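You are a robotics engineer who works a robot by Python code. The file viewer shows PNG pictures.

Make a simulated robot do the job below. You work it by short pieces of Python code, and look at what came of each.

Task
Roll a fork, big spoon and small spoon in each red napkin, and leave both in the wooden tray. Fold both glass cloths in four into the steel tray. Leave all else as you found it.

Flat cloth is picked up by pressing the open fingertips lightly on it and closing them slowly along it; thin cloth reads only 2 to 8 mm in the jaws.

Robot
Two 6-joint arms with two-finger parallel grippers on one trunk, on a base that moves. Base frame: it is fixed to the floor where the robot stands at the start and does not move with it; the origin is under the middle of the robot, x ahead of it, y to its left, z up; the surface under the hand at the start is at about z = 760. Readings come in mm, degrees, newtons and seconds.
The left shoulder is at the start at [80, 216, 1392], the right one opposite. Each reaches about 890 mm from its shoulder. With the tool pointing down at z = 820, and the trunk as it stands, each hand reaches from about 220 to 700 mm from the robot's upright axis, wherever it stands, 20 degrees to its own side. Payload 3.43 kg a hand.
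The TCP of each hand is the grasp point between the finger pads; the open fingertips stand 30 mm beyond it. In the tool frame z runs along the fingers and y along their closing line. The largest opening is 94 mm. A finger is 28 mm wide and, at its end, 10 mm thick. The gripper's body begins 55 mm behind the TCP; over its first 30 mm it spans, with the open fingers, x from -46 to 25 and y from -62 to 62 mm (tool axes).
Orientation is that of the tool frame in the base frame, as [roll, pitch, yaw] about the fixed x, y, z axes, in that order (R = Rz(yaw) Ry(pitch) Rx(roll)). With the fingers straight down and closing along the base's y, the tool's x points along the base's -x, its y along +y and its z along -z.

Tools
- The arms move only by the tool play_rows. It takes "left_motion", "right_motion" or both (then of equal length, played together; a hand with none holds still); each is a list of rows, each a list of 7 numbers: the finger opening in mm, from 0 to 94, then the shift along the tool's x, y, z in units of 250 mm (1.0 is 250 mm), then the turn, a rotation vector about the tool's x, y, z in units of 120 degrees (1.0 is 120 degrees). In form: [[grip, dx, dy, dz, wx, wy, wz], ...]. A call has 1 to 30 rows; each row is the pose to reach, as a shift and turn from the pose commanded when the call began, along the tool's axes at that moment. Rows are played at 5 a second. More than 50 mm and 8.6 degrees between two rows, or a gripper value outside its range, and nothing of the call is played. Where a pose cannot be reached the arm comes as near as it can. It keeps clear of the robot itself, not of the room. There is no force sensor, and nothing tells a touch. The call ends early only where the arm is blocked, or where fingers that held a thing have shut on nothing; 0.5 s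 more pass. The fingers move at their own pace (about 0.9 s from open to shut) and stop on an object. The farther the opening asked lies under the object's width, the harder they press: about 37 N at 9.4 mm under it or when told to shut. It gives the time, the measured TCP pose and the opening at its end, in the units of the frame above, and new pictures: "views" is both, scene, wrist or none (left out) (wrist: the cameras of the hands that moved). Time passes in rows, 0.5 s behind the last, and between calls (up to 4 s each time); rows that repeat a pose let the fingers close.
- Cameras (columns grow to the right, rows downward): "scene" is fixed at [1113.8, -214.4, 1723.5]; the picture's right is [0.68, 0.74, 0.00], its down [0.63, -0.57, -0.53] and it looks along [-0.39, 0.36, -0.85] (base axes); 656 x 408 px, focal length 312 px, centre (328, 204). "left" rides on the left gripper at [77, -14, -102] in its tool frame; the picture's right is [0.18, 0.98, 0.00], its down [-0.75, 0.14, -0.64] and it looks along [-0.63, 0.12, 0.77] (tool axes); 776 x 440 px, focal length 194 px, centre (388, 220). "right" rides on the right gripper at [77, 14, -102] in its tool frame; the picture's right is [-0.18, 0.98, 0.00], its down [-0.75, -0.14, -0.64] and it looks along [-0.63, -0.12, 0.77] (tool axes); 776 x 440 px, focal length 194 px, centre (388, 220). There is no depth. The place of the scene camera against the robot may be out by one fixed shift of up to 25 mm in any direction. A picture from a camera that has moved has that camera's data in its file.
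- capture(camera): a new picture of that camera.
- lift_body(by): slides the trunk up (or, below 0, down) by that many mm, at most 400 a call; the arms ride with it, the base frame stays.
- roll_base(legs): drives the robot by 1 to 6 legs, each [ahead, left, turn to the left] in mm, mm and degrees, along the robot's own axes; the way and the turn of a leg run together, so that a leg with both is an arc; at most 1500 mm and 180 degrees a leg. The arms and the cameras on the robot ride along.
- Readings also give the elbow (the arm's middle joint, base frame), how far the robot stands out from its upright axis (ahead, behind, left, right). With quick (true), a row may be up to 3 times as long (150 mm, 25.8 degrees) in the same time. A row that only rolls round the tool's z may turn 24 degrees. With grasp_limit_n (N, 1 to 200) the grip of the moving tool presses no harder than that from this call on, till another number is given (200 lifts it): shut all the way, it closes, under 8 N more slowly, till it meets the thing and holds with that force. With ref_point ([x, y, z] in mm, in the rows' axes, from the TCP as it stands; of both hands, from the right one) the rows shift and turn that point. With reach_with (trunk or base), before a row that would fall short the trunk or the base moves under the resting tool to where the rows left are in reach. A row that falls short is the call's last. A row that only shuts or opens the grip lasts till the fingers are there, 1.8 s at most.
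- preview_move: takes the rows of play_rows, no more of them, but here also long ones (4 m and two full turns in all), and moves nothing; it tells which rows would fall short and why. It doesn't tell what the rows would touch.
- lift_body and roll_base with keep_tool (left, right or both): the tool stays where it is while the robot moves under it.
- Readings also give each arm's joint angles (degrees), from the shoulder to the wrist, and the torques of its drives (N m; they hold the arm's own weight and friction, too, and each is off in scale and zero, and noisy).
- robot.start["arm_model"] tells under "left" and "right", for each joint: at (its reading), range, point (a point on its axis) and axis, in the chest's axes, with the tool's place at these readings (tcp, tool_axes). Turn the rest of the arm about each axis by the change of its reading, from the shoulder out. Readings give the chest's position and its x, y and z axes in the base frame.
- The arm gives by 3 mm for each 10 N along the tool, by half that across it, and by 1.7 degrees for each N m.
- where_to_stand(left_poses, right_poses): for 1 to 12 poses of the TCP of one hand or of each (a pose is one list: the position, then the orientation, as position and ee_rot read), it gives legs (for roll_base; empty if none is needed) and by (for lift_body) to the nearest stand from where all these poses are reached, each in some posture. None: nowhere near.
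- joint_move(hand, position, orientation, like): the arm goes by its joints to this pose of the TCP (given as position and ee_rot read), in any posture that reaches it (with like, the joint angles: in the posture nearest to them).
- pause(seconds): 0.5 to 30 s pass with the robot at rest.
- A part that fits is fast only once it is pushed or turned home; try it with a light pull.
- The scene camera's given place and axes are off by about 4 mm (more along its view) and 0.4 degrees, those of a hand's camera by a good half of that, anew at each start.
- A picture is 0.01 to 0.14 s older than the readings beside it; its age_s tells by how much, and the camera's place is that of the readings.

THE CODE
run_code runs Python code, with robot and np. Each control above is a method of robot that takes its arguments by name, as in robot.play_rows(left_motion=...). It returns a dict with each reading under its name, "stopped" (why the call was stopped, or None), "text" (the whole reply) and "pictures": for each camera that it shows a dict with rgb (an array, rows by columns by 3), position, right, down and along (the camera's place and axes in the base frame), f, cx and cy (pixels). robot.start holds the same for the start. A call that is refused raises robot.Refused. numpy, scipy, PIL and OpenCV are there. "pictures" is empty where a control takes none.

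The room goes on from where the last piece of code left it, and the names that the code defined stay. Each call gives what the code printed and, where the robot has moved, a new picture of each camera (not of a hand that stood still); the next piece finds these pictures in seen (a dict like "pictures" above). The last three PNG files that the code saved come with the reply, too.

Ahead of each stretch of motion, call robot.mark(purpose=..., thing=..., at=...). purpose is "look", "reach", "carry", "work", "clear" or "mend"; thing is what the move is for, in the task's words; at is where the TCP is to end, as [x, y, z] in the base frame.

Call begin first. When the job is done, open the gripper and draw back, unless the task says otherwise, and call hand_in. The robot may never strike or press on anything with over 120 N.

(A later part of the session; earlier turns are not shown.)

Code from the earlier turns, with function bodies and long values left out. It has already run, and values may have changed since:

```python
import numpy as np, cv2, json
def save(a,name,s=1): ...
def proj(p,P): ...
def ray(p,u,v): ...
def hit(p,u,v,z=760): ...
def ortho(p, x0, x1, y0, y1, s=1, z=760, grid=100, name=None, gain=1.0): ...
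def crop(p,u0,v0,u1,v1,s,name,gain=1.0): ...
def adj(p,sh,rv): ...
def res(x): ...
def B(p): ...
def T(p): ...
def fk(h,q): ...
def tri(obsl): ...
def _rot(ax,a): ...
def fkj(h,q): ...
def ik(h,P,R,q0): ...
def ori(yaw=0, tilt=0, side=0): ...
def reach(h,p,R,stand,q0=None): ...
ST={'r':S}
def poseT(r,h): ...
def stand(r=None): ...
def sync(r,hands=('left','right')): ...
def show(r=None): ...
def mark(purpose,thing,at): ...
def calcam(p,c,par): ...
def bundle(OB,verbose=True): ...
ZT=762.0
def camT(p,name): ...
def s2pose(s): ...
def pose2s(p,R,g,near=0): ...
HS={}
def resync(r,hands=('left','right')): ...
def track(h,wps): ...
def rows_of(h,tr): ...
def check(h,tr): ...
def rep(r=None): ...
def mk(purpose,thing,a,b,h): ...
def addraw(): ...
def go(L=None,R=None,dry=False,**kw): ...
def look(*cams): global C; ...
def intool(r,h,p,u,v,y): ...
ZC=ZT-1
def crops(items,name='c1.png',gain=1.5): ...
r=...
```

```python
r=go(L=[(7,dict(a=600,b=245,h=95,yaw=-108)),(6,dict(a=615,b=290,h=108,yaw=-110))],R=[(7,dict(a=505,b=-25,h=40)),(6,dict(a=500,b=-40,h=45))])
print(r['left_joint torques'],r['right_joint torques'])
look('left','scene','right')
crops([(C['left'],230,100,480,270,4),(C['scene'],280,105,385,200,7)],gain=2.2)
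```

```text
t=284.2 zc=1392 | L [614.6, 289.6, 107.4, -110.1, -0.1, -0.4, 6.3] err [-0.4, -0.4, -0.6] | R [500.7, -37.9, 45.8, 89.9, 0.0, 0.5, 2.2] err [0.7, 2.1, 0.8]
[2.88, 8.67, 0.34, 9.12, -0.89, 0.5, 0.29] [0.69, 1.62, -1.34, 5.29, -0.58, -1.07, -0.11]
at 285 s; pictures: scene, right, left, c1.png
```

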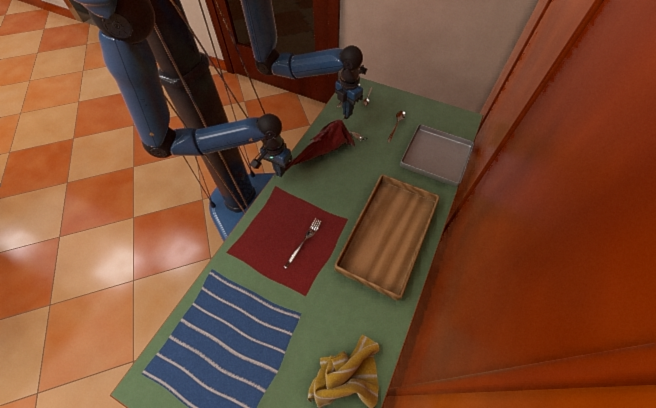

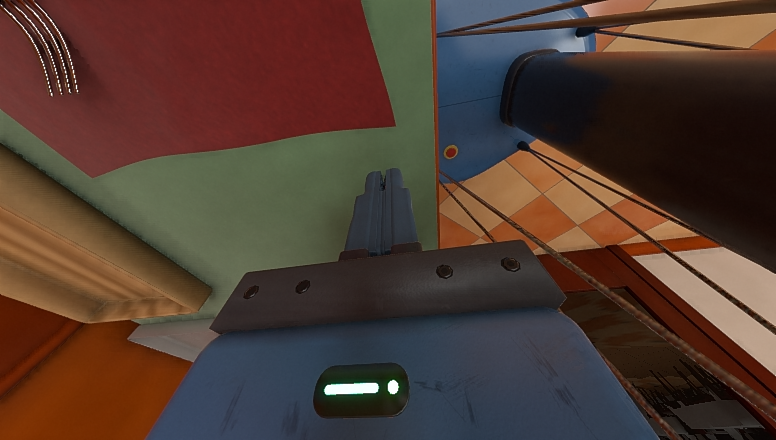

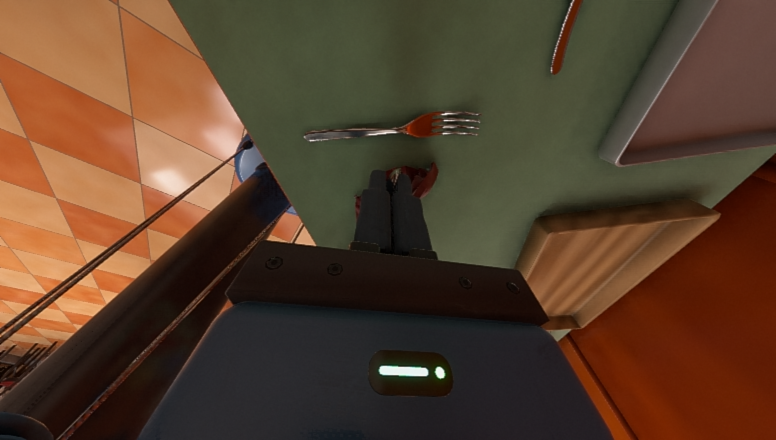

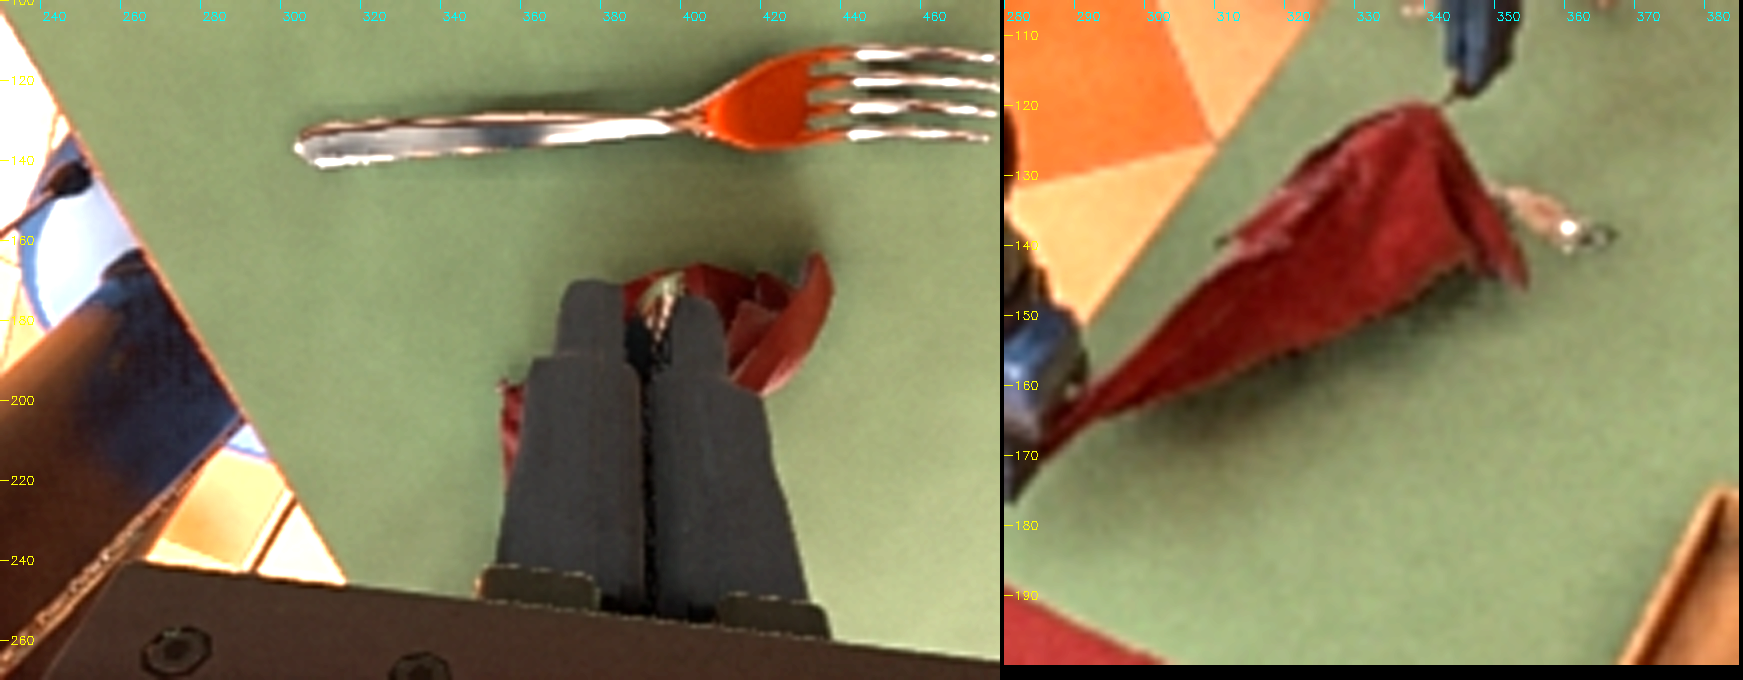

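```python
look('left','scene','right')
print(HS, stand())
save(C['left']['rgb'],'l.png'); save(C['right']['rgb'],'r.png')
crops([(C['scene'],180,100,480,330,4)])
```

```text
{'left': array([ 615.,  290.,  108., -110.,    0.,    0.,    0.]), 'right': array([500.  , -40.  ,  45.  ,  90.  ,   0.  ,   0.11,   0.  ])} (np.float64(233.91165287899778), np.float64(37.549815544356925), np.float64(-0.6403891604574753), np.float64(1391.9))
at 286 s; pictures: l.png, r.png, c1.png
```

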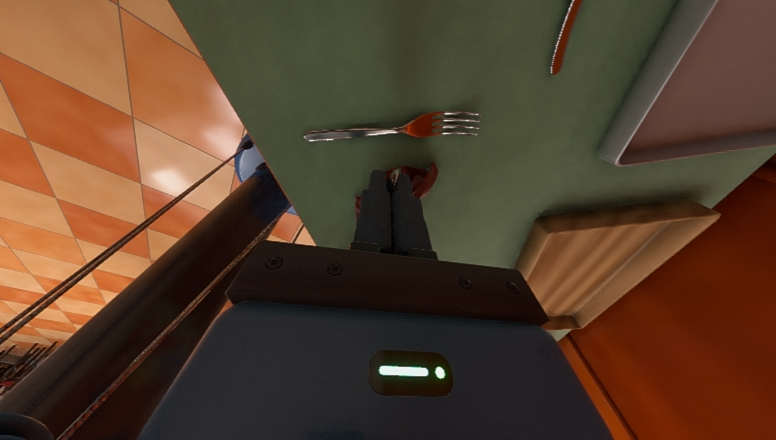

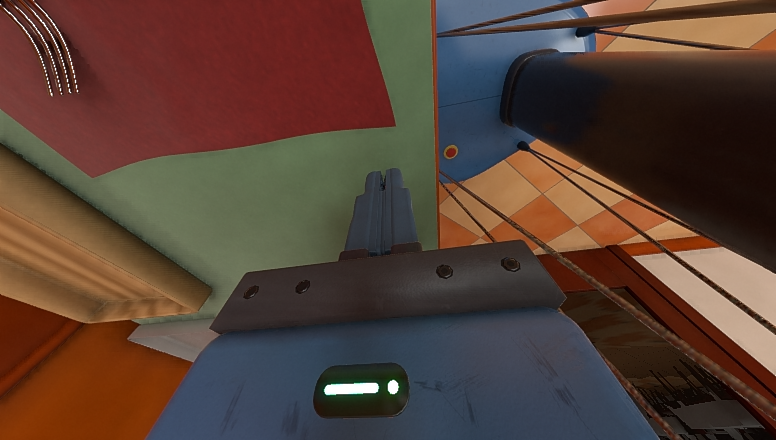

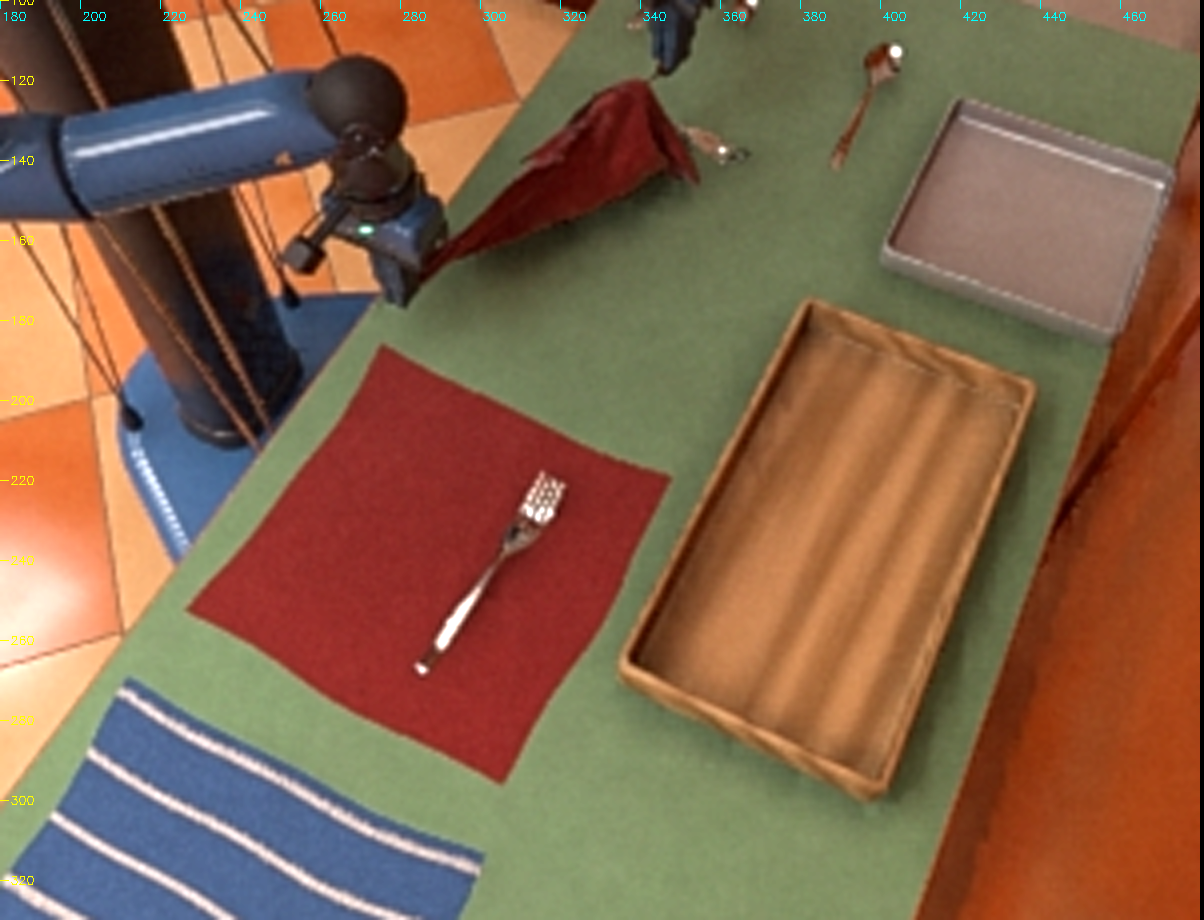

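```python
crops([(C['scene'],300,90,380,160,10),(C['left'],330,130,460,260,6)],gain=1.6)
```

```text
at 286 s; pictures: c1.png
```

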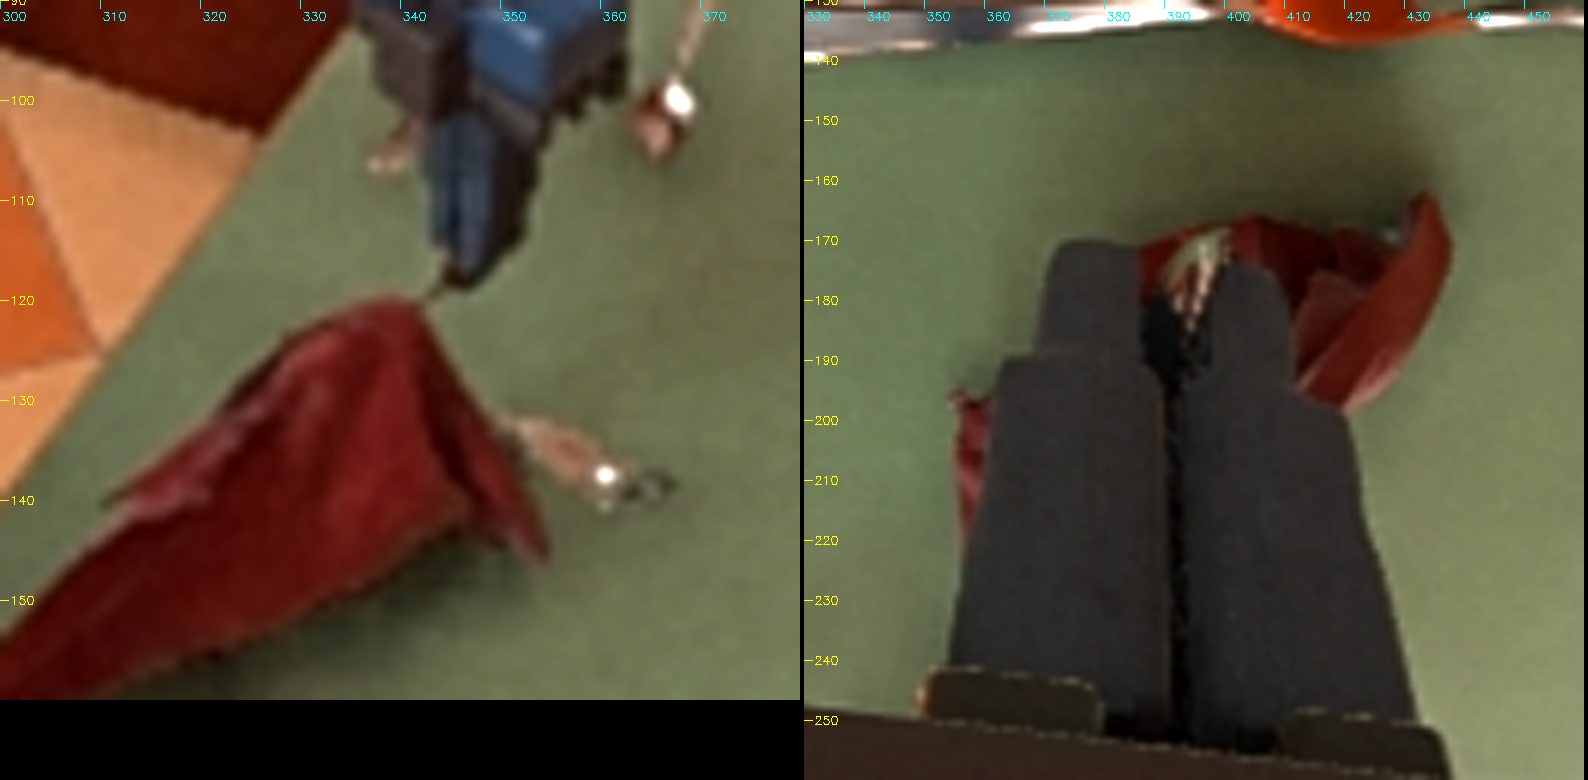

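```python
r0=ST['r']; print([k for k in r0.keys()])
tk=[k for k in r0 if 'torq' in k]
for k in tk: print(k,np.round(r0[k],2))
mk('mend','small spoon out of the napkin',624,313,112)
r=go(L=[(5,dict(a=624,b=313,h=112))])
for k in tk: print(k,np.round(r[k],2))
look('left','scene','right')
crops([(C['scene'],260,80,390,190,7),(C['left'],330,130,460,260,5)],gain=1.6)
```

```text
['stopped', 'text', 'time_s', 'left_position', 'left_ee_rot', 'left_grip_width', 'left_joint angles', 'left_joint torques', 'left_elbow', 'right_position', 'right_ee_rot', 'right_grip_width', 'right_joint angles', 'right_joint torques', 'right_elbow', "left joints allow a turn about the tool's z of", "right joints allow a turn about the tool's z of", 'trunk travel left (down, up)', 'robot x, y, heading', 'stands out', 'chest position', 'chest axes', 'pictures']
left_joint torques [ 2.88  8.67  0.34  9.12 -0.89  0.5   0.29]
right_joint torques [ 0.69  1.62 -1.34  5.29 -0.58 -1.07 -0.11]
t=287.0 zc=1392 | L [623.9, 313.1, 111.8, -110.1, -0.2, -0.2, 6.3] err [-0.1, 0.1, -0.2] | R [500.2, -38.9, 45.4, 89.9, -0.1, 0.3, 2.2] err [0.2, 1.1, 0.4]
left_joint torques [ 3.02  9.16  0.38  9.57 -0.59  0.21  0.27]
right_joint torques [ 0.11  2.54 -1.17  5.74 -0.38 -0.65 -0.13]
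at 287 s; pictures: scene, left, c1.png
```

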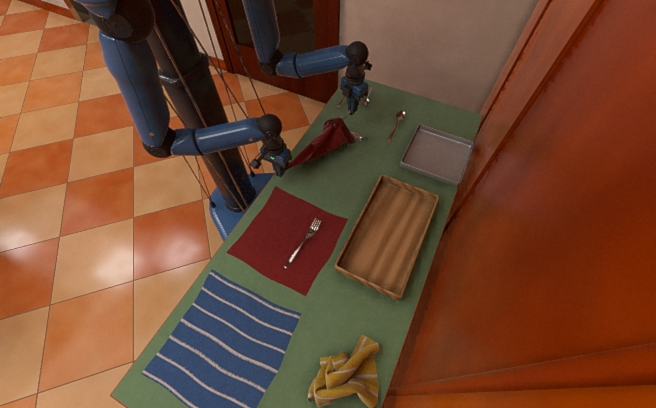

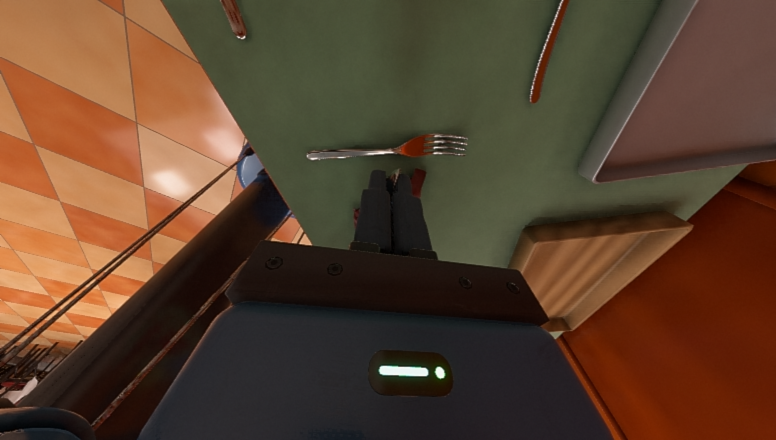

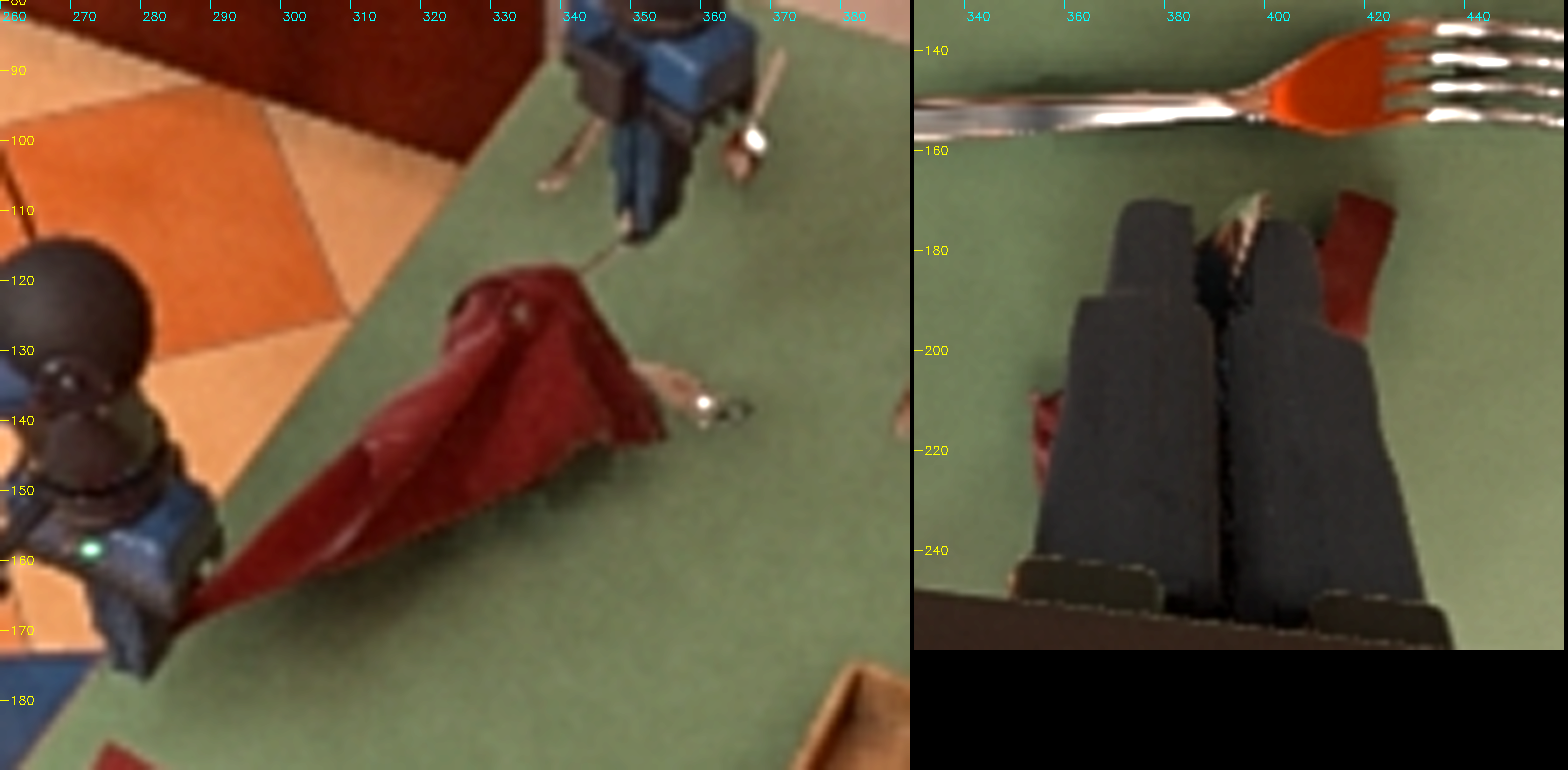

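```python
mk('mend','small spoon out of the napkin',648,378,118)
r=go(L=[(9,dict(a=648,b=378,h=118))])
for k in tk: print(k,np.round(r[k],2))
look('left','scene','right')
crops([(C['scene'],260,70,400,190,7),(C['left'],330,130,460,260,4)],gain=1.6)
```

```text
t=289.5 zc=1392 | L [647.9, 377.7, 117.3, -110.0, -0.1, -0.3, 6.3] err [-0.1, -0.3, -0.7] | R [500.2, -39.0, 45.2, 89.9, -0.1, 0.2, 2.2] err [0.2, 1.0, 0.2]
left_joint torques [ 2.68 10.99  0.31  9.38 -0.45  0.39  0.22]
right_joint torques [-0.31  2.18 -1.37  5.92 -0.26 -0.56 -0.09]
at 290 s; pictures: scene, left, c1.png
```

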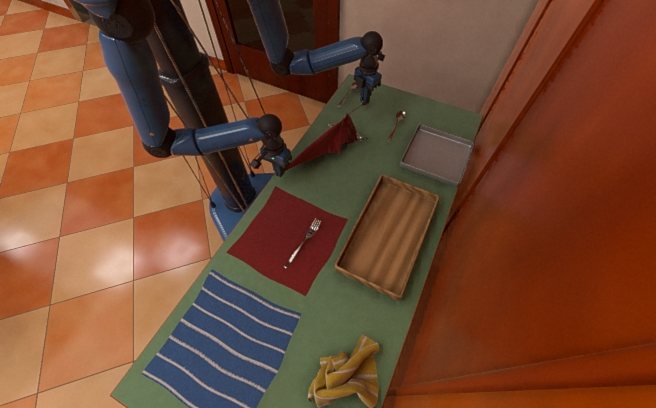

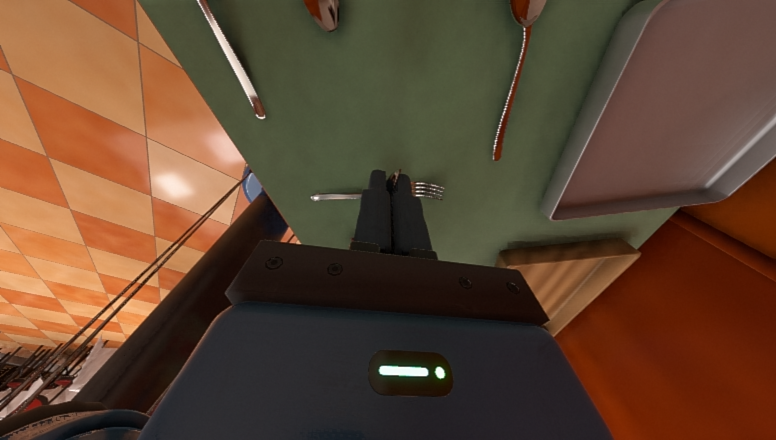

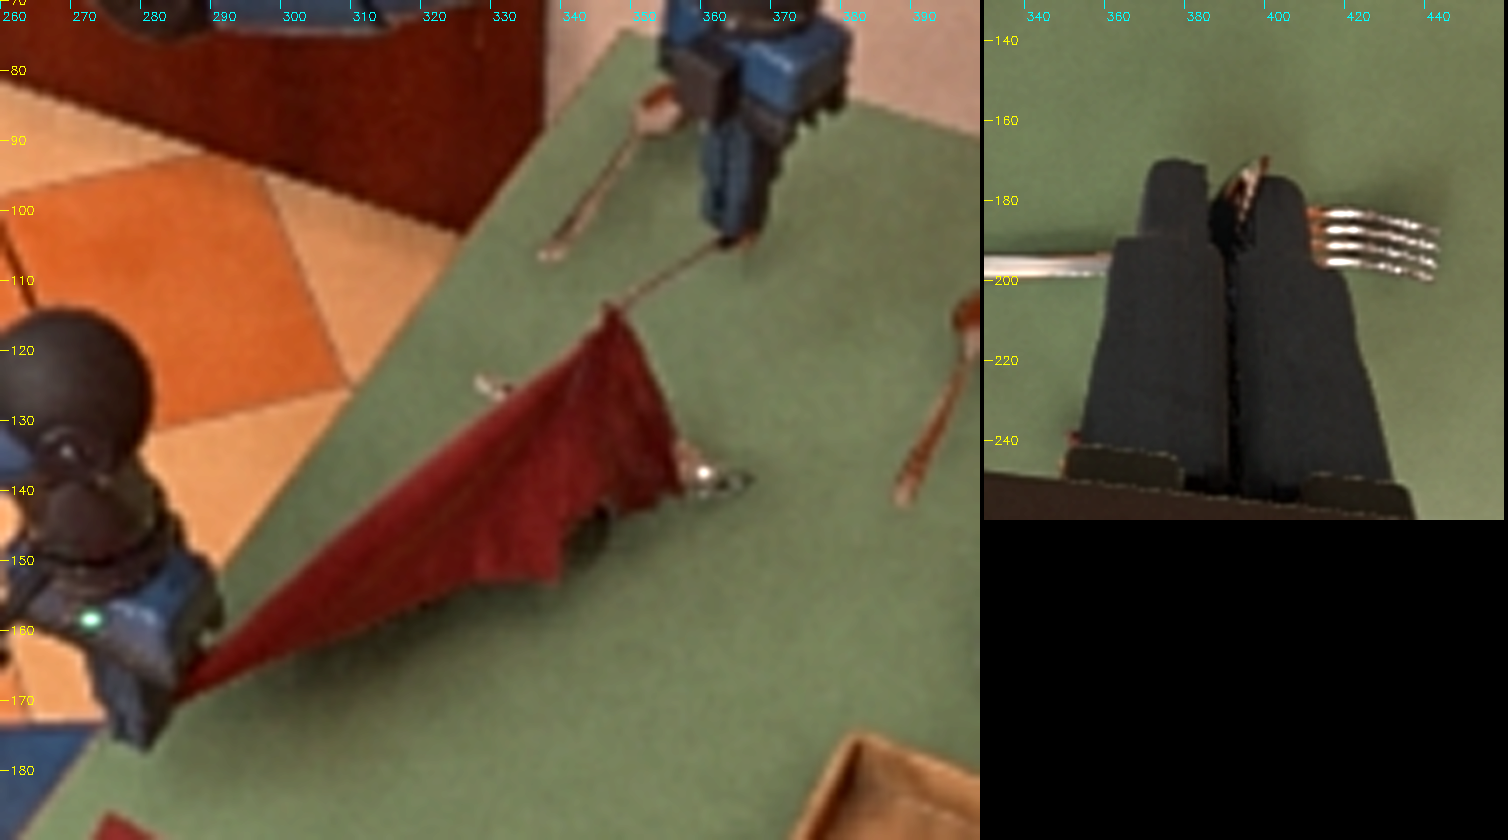

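```python
mk('mend','small spoon out of the napkin',662,416,112)
r=go(L=[(6,dict(a=662,b=416,h=112))])
for k in tk: print(k,np.round(r[k],2))
look('left','scene','right')
crops([(C['scene'],260,70,400,190,7),(C['left'],330,130,460,260,4)],gain=1.6)
```

```text
t=291.6 zc=1392 | L [662.0, 416.5, 111.9, -110.0, -0.1, -0.2, 6.3] err [0.0, 0.5, -0.1] | R [500.0, -39.4, 45.0, 89.9, -0.1, 0.1, 2.2] err [0.0, 0.6, 0.0]
left_joint torques [ 2.1  11.39  0.19  9.48 -0.01  0.03  0.28]
right_joint torques [-0.01  3.51 -1.34  6.81  0.06 -0.03 -0.13]
at 292 s; pictures: scene, left, c1.png
```

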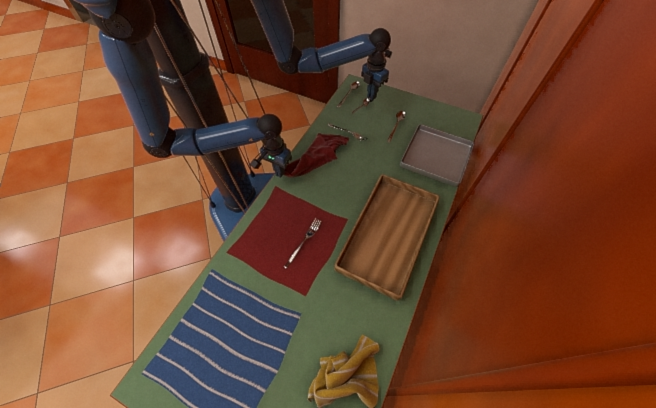

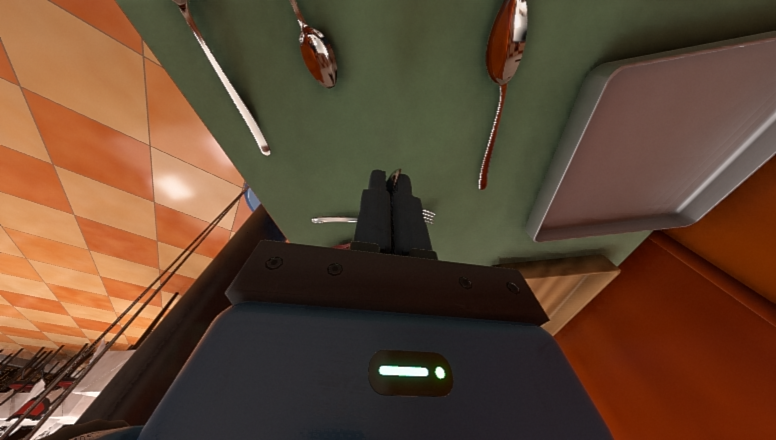

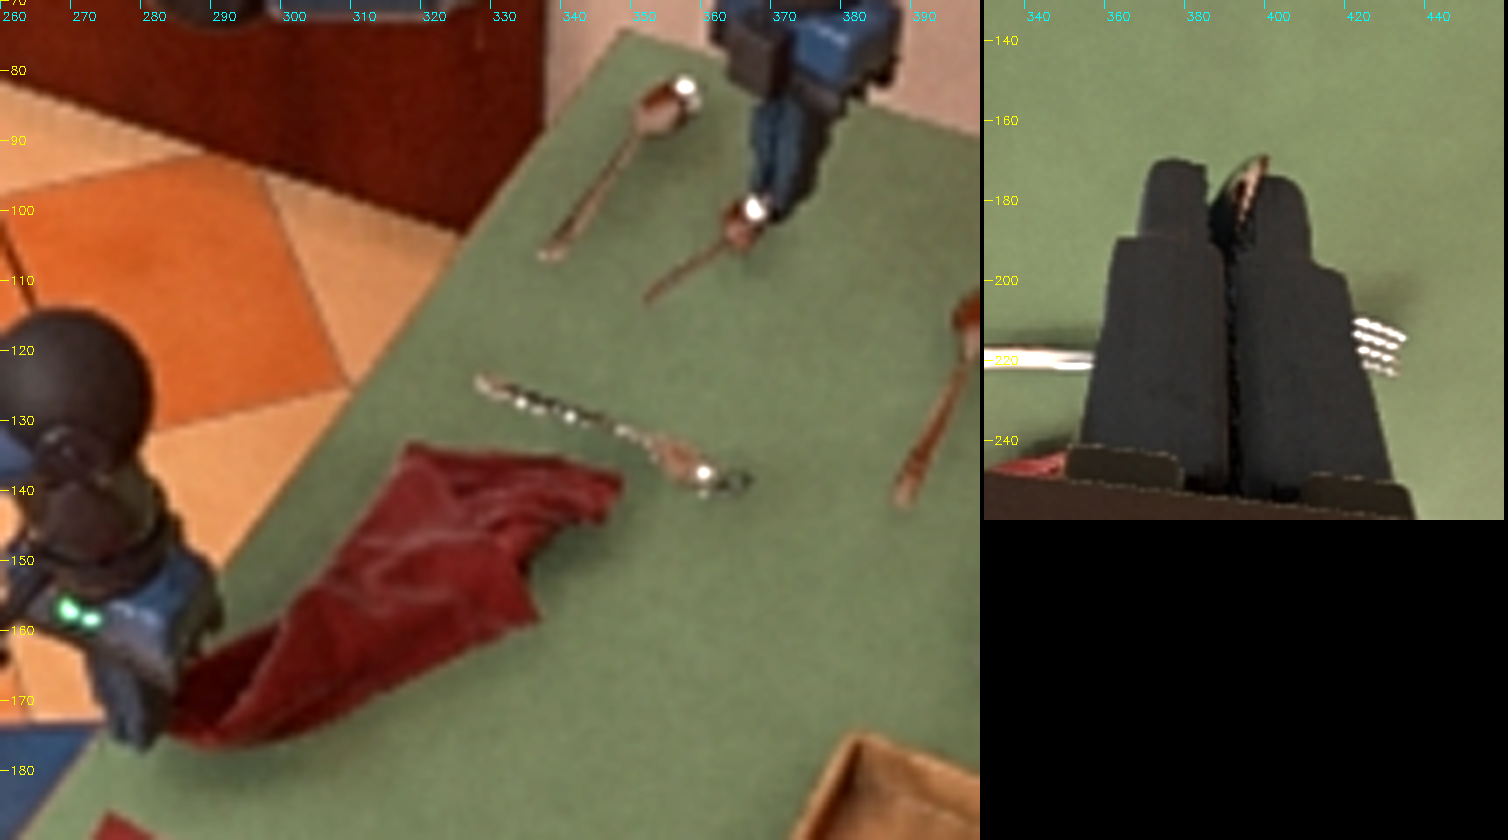

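```python
tip=np.array([662,416.5,ZT+112])
for hh in (60,70,80,90,100,110,120,130):
    p=hit(C['scene'],352,113,ZT+hh); print(hh,np.round(p,0),np.round(np.linalg.norm(p-tip)))
print(proj(C['scene'],tip))
im=ortho(C['scene'],440,900,-150,680,1.5,z=ZC+3,grid=50,gain=1.5,name='o1.png')
im=ortho(C['left'],440,900,200,680,2,z=ZC+5,grid=50,gain=1.5,name='o2.png')
```

```text
60 [606. 357. 822.] 97.0
70 [610. 347. 832.] 97.0
80 [614. 336. 842.] 99.0
90 [618. 326. 852.] 103.0
100 [622. 315. 862.] 110.0
110 [626. 305. 872.] 117.0
120 [630. 294. 882.] 127.0
130 [634. 284. 892.] 137.0
(array([371.59,  98.18]), np.float64(1259.3731614711076))
at 292 s; pictures: o1.png, o2.png
```

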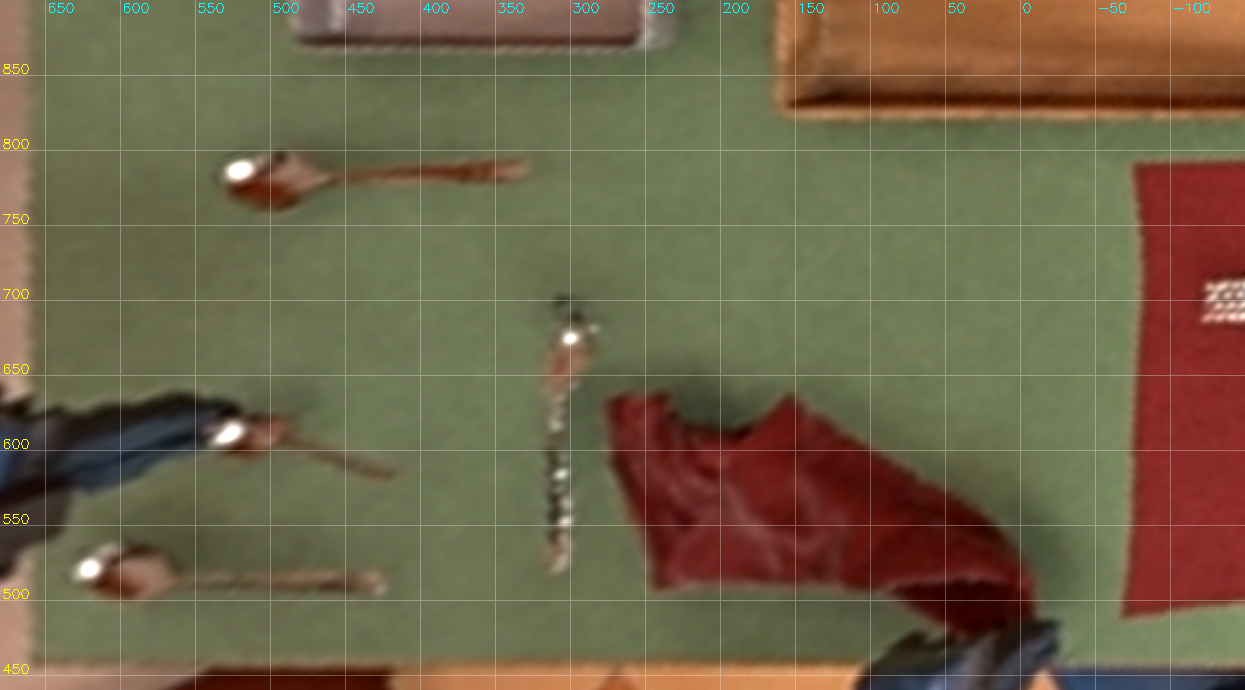

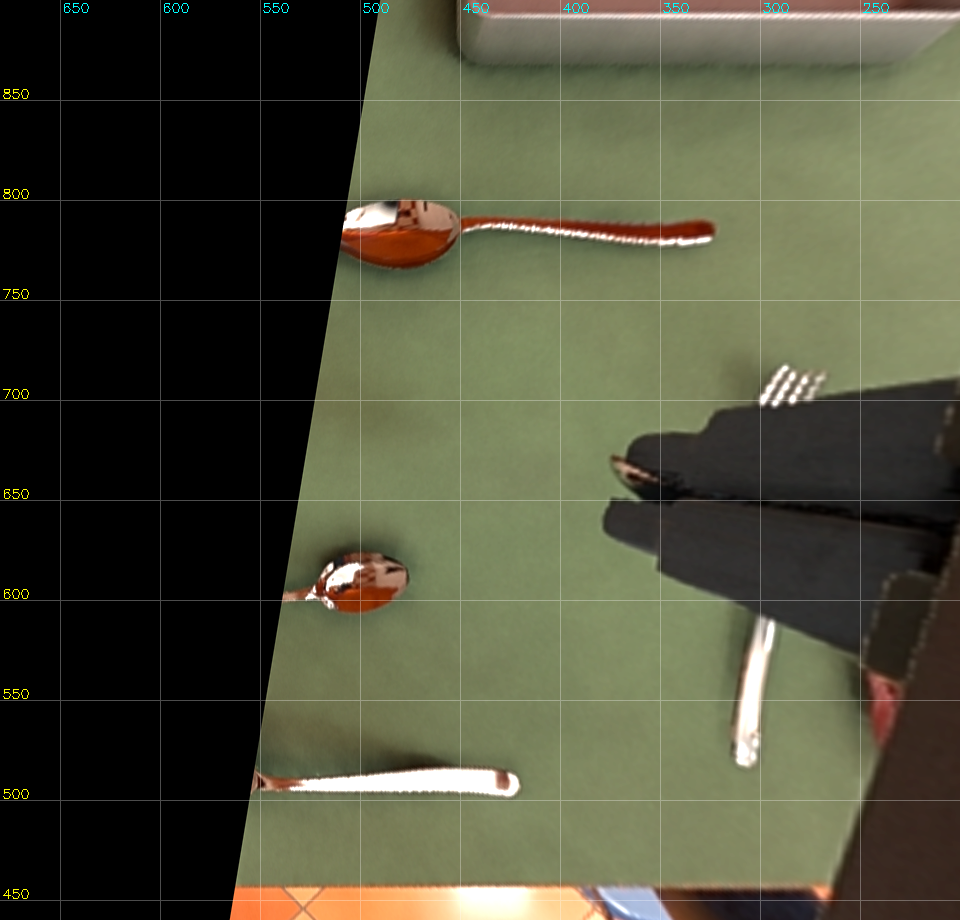

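```python
mk('carry','small spoon, set down on the table',700,475,14)
r=go(L=[(6,dict(a=694,b=465,h=45,yaw=-92,tilt=36)),(4,dict(a=700,b=475,h=15,yaw=-90,tilt=42))])
mk('clear','small spoon',670,470,50)
r=go(L=[(3,dict(g=20)),(2,dict(a=694,h=19)),(3,dict(a=668,b=468,h=55,tilt=36))])
mk('reach','red napkin, near-left corner',540,215,95)
r=go(L=[(5,dict(a=600,b=340,h=100,tilt=18,g=30)),(5,dict(a=545,b=215,h=100,tilt=6))],grasp_limit_n=200)
look('left','scene','right')
im=ortho(C['left'],440,800,-50,420,2.4,z=ZC+3,grid=50,gain=1.7,name='o2.png')
crops([(C['scene'],260,70,420,190,7)],gain=1.6)
```

```text
t=294.1 zc=1392 | L [699.4, 475.3, 14.6, -90.0, 41.7, -0.1, 6.3] err [-0.6, 0.3, -0.4] | R [500.0, -39.3, 45.1, 89.9, -0.1, 0.1, 2.2] err [-0.0, 0.7, 0.1]
t=296.4 zc=1392 | L [667.3, 467.8, 54.6, -89.7, 35.9, 0.3, 20.4] err [-0.7, -0.2, -0.4] | R [499.9, -39.4, 45.1, 89.9, -0.1, 0.1, 2.2] err [-0.1, 0.6, 0.1]
t=298.8 zc=1392 | L [544.9, 215.1, 100.5, -89.8, 6.0, 0.0, 30.3] err [-0.1, 0.1, 0.5] | R [499.9, -39.4, 45.1, 89.9, -0.1, 0.1, 2.2] err [-0.1, 0.6, 0.1]
at 299 s; pictures: scene, left, o2.png, c1.png
```

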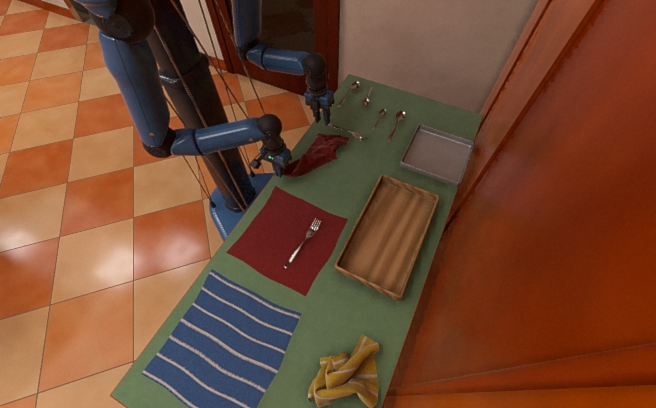

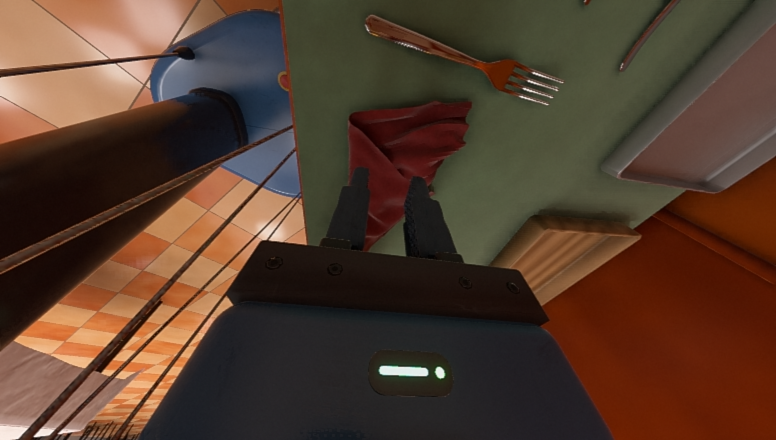

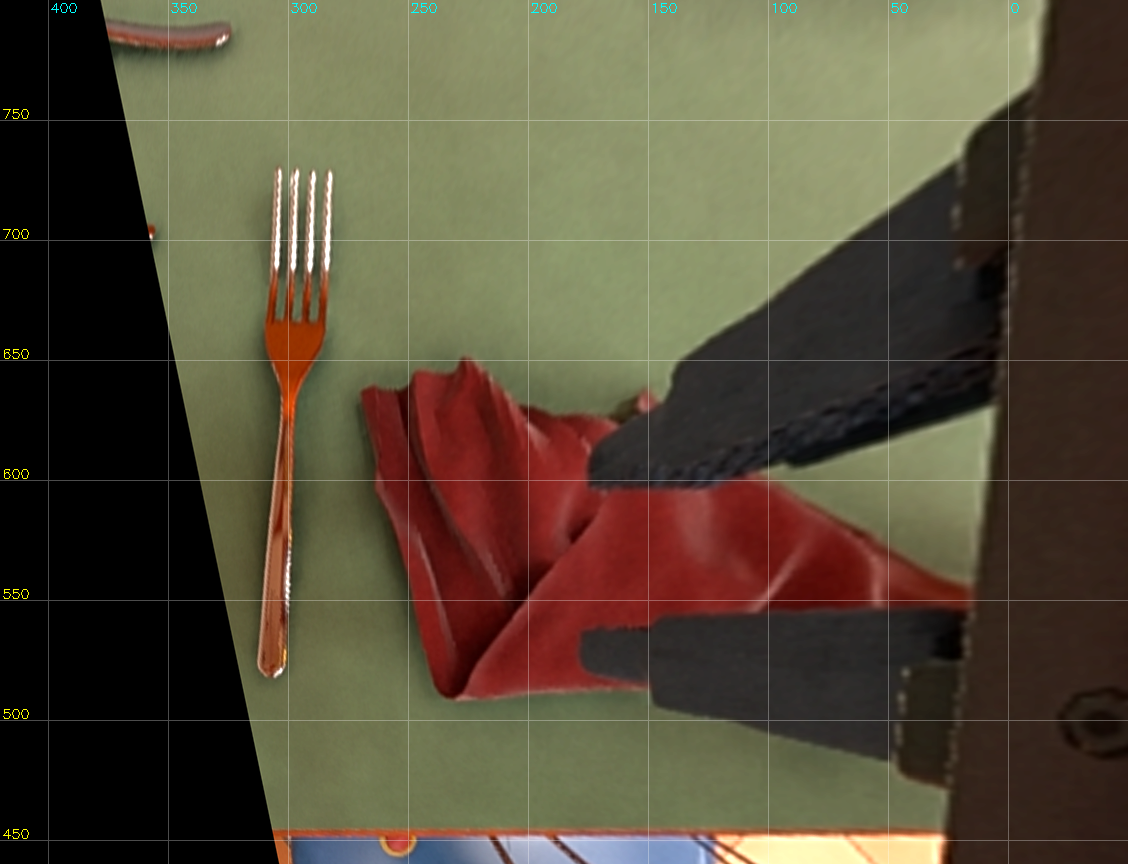

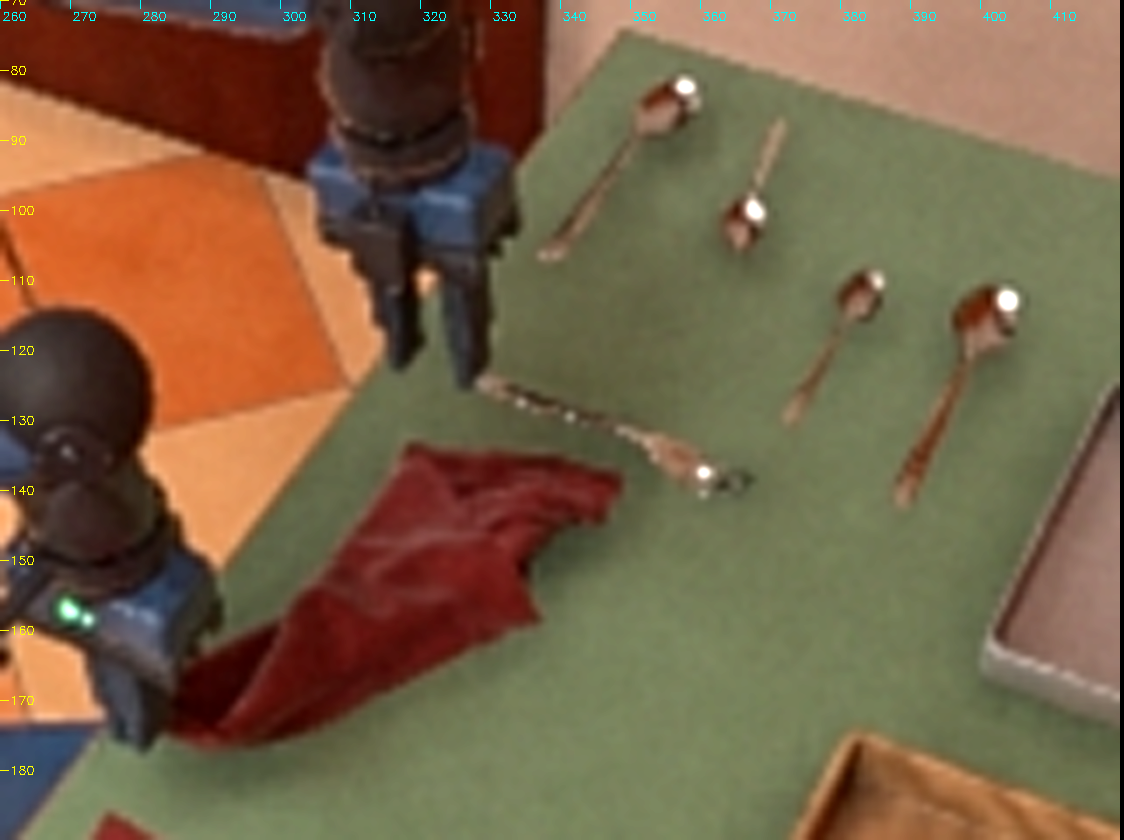

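```python
mk('reach','red napkin, flipped corner',600,110,85)
r=go(L=[(6,dict(a=590,b=110,h=88,tilt=0))])
look('left','scene','right')
im=ortho(C['left'],470,720,40,320,4,z=ZC+5,grid=50,gain=1.9,name='o2.png')
crops([(C['left'],270,40,520,220,5)],gain=1.9)
```

```text
t=300.5 zc=1392 | L [589.5, 109.6, 88.6, -90.2, -0.1, 0.0, 30.3] err [-0.5, -0.4, 0.6] | R [499.9, -39.4, 45.1, 89.9, -0.1, 0.1, 2.2] err [-0.1, 0.6, 0.1]
at 300 s; pictures: scene, left, o2.png, c1.png
```

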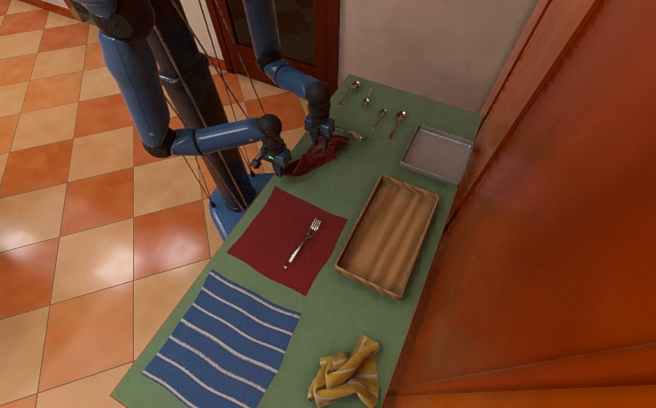

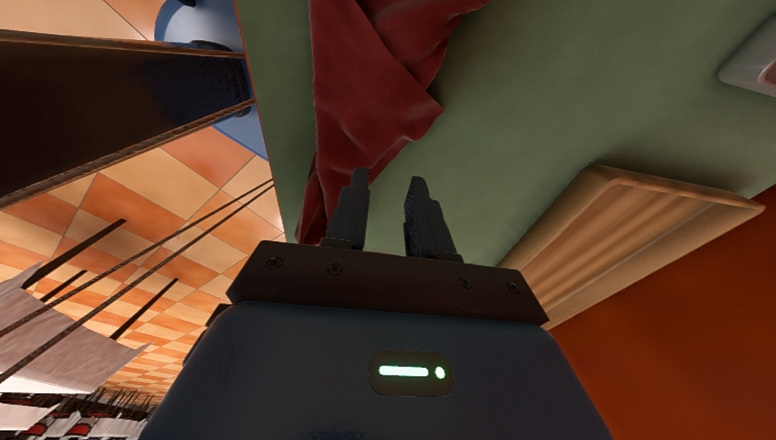

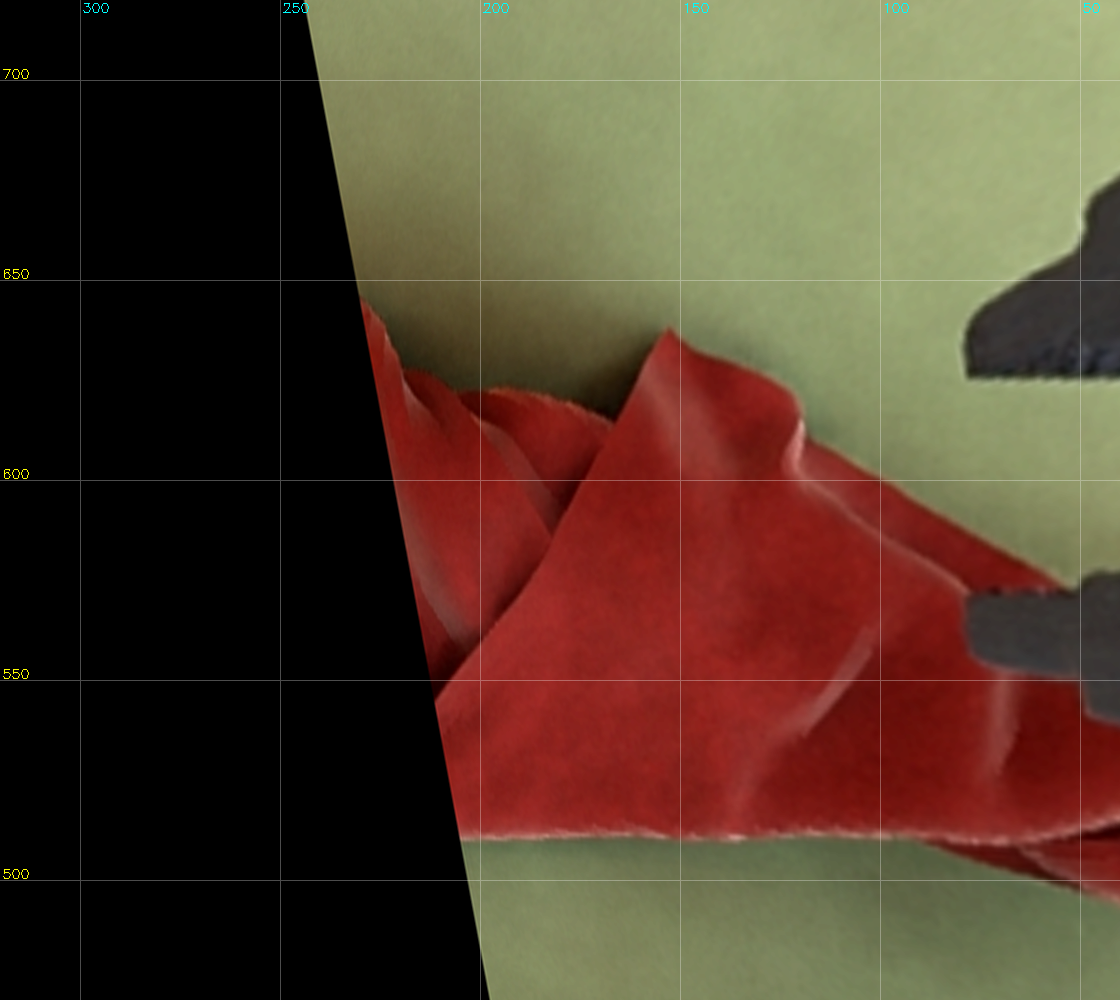

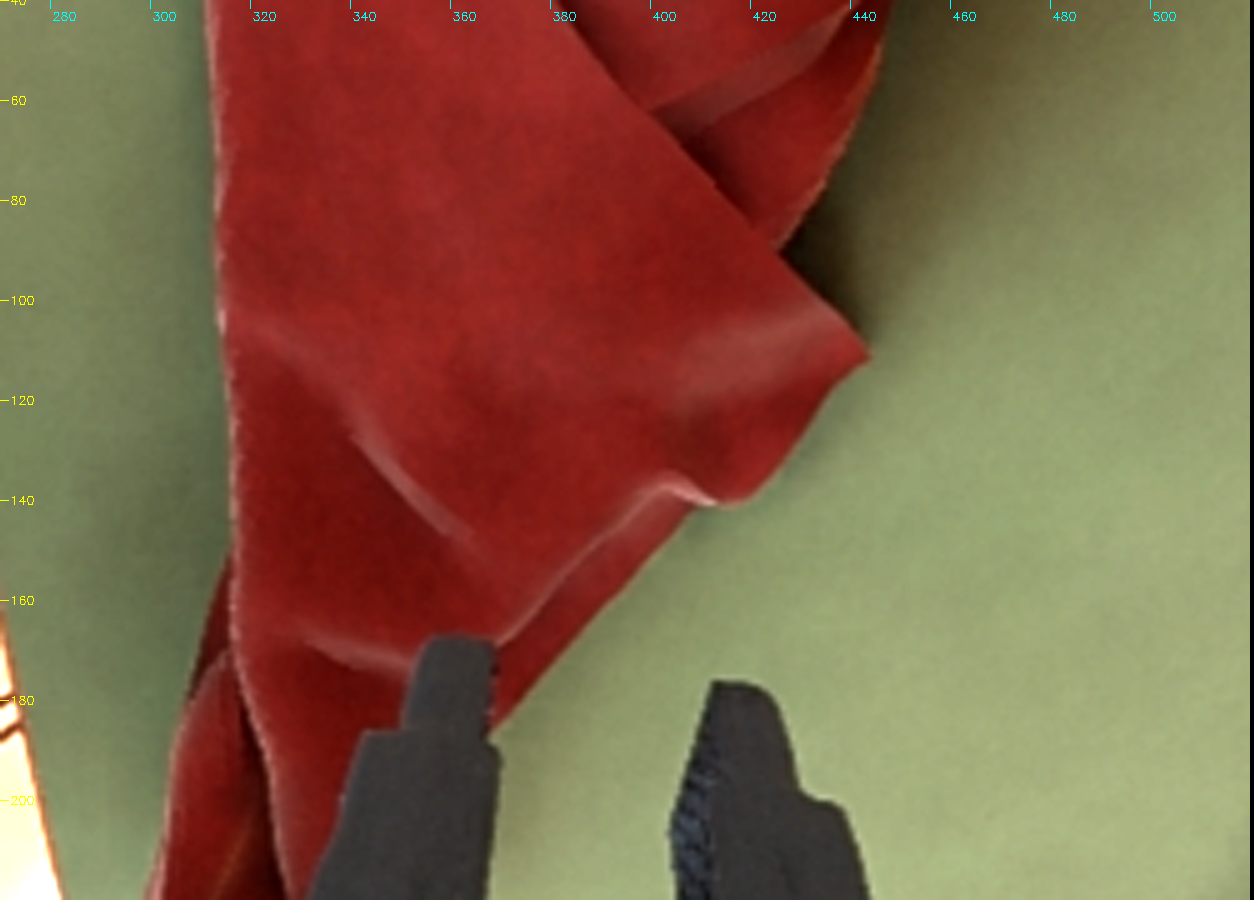

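```python
mk('reach','red napkin, flipped corner',628,141,-2.5)
r=go(L=[(9,dict(a=626,b=140,h=32,yaw=-14,g=32)),(4,dict(a=628,b=141,h=-2.5,yaw=-12))])
look('left')
c0=C['left']
mk('work','red napkin, pinch the corner',628,141,-2.5)
r=go(L=[(5,dict(g=0)),(1,dict())])
look('left','scene','right')
crops([(c0,300,90,480,250,4),(C['left'],300,90,480,250,4)],gain=1.9)
```

```text
t=304.3 zc=1392 | L [627.8, 140.7, -0.8, -12.2, -0.0, -0.1, 30.3] err [-0.2, -0.3, 1.7] | R [499.7, -39.4, 45.2, 89.9, -0.1, 0.1, 2.2] err [-0.3, 0.6, 0.2]
t=316.5 zc=1392 | L [628.0, 141.0, -0.8, -12.0, 0.0, 0.1, 1.9] err [-0.0, -0.0, 1.7] | R [499.8, -39.5, 45.2, 89.9, -0.1, 0.1, 2.2] err [-0.2, 0.5, 0.2]
at 317 s; pictures: scene, left, c1.png
```

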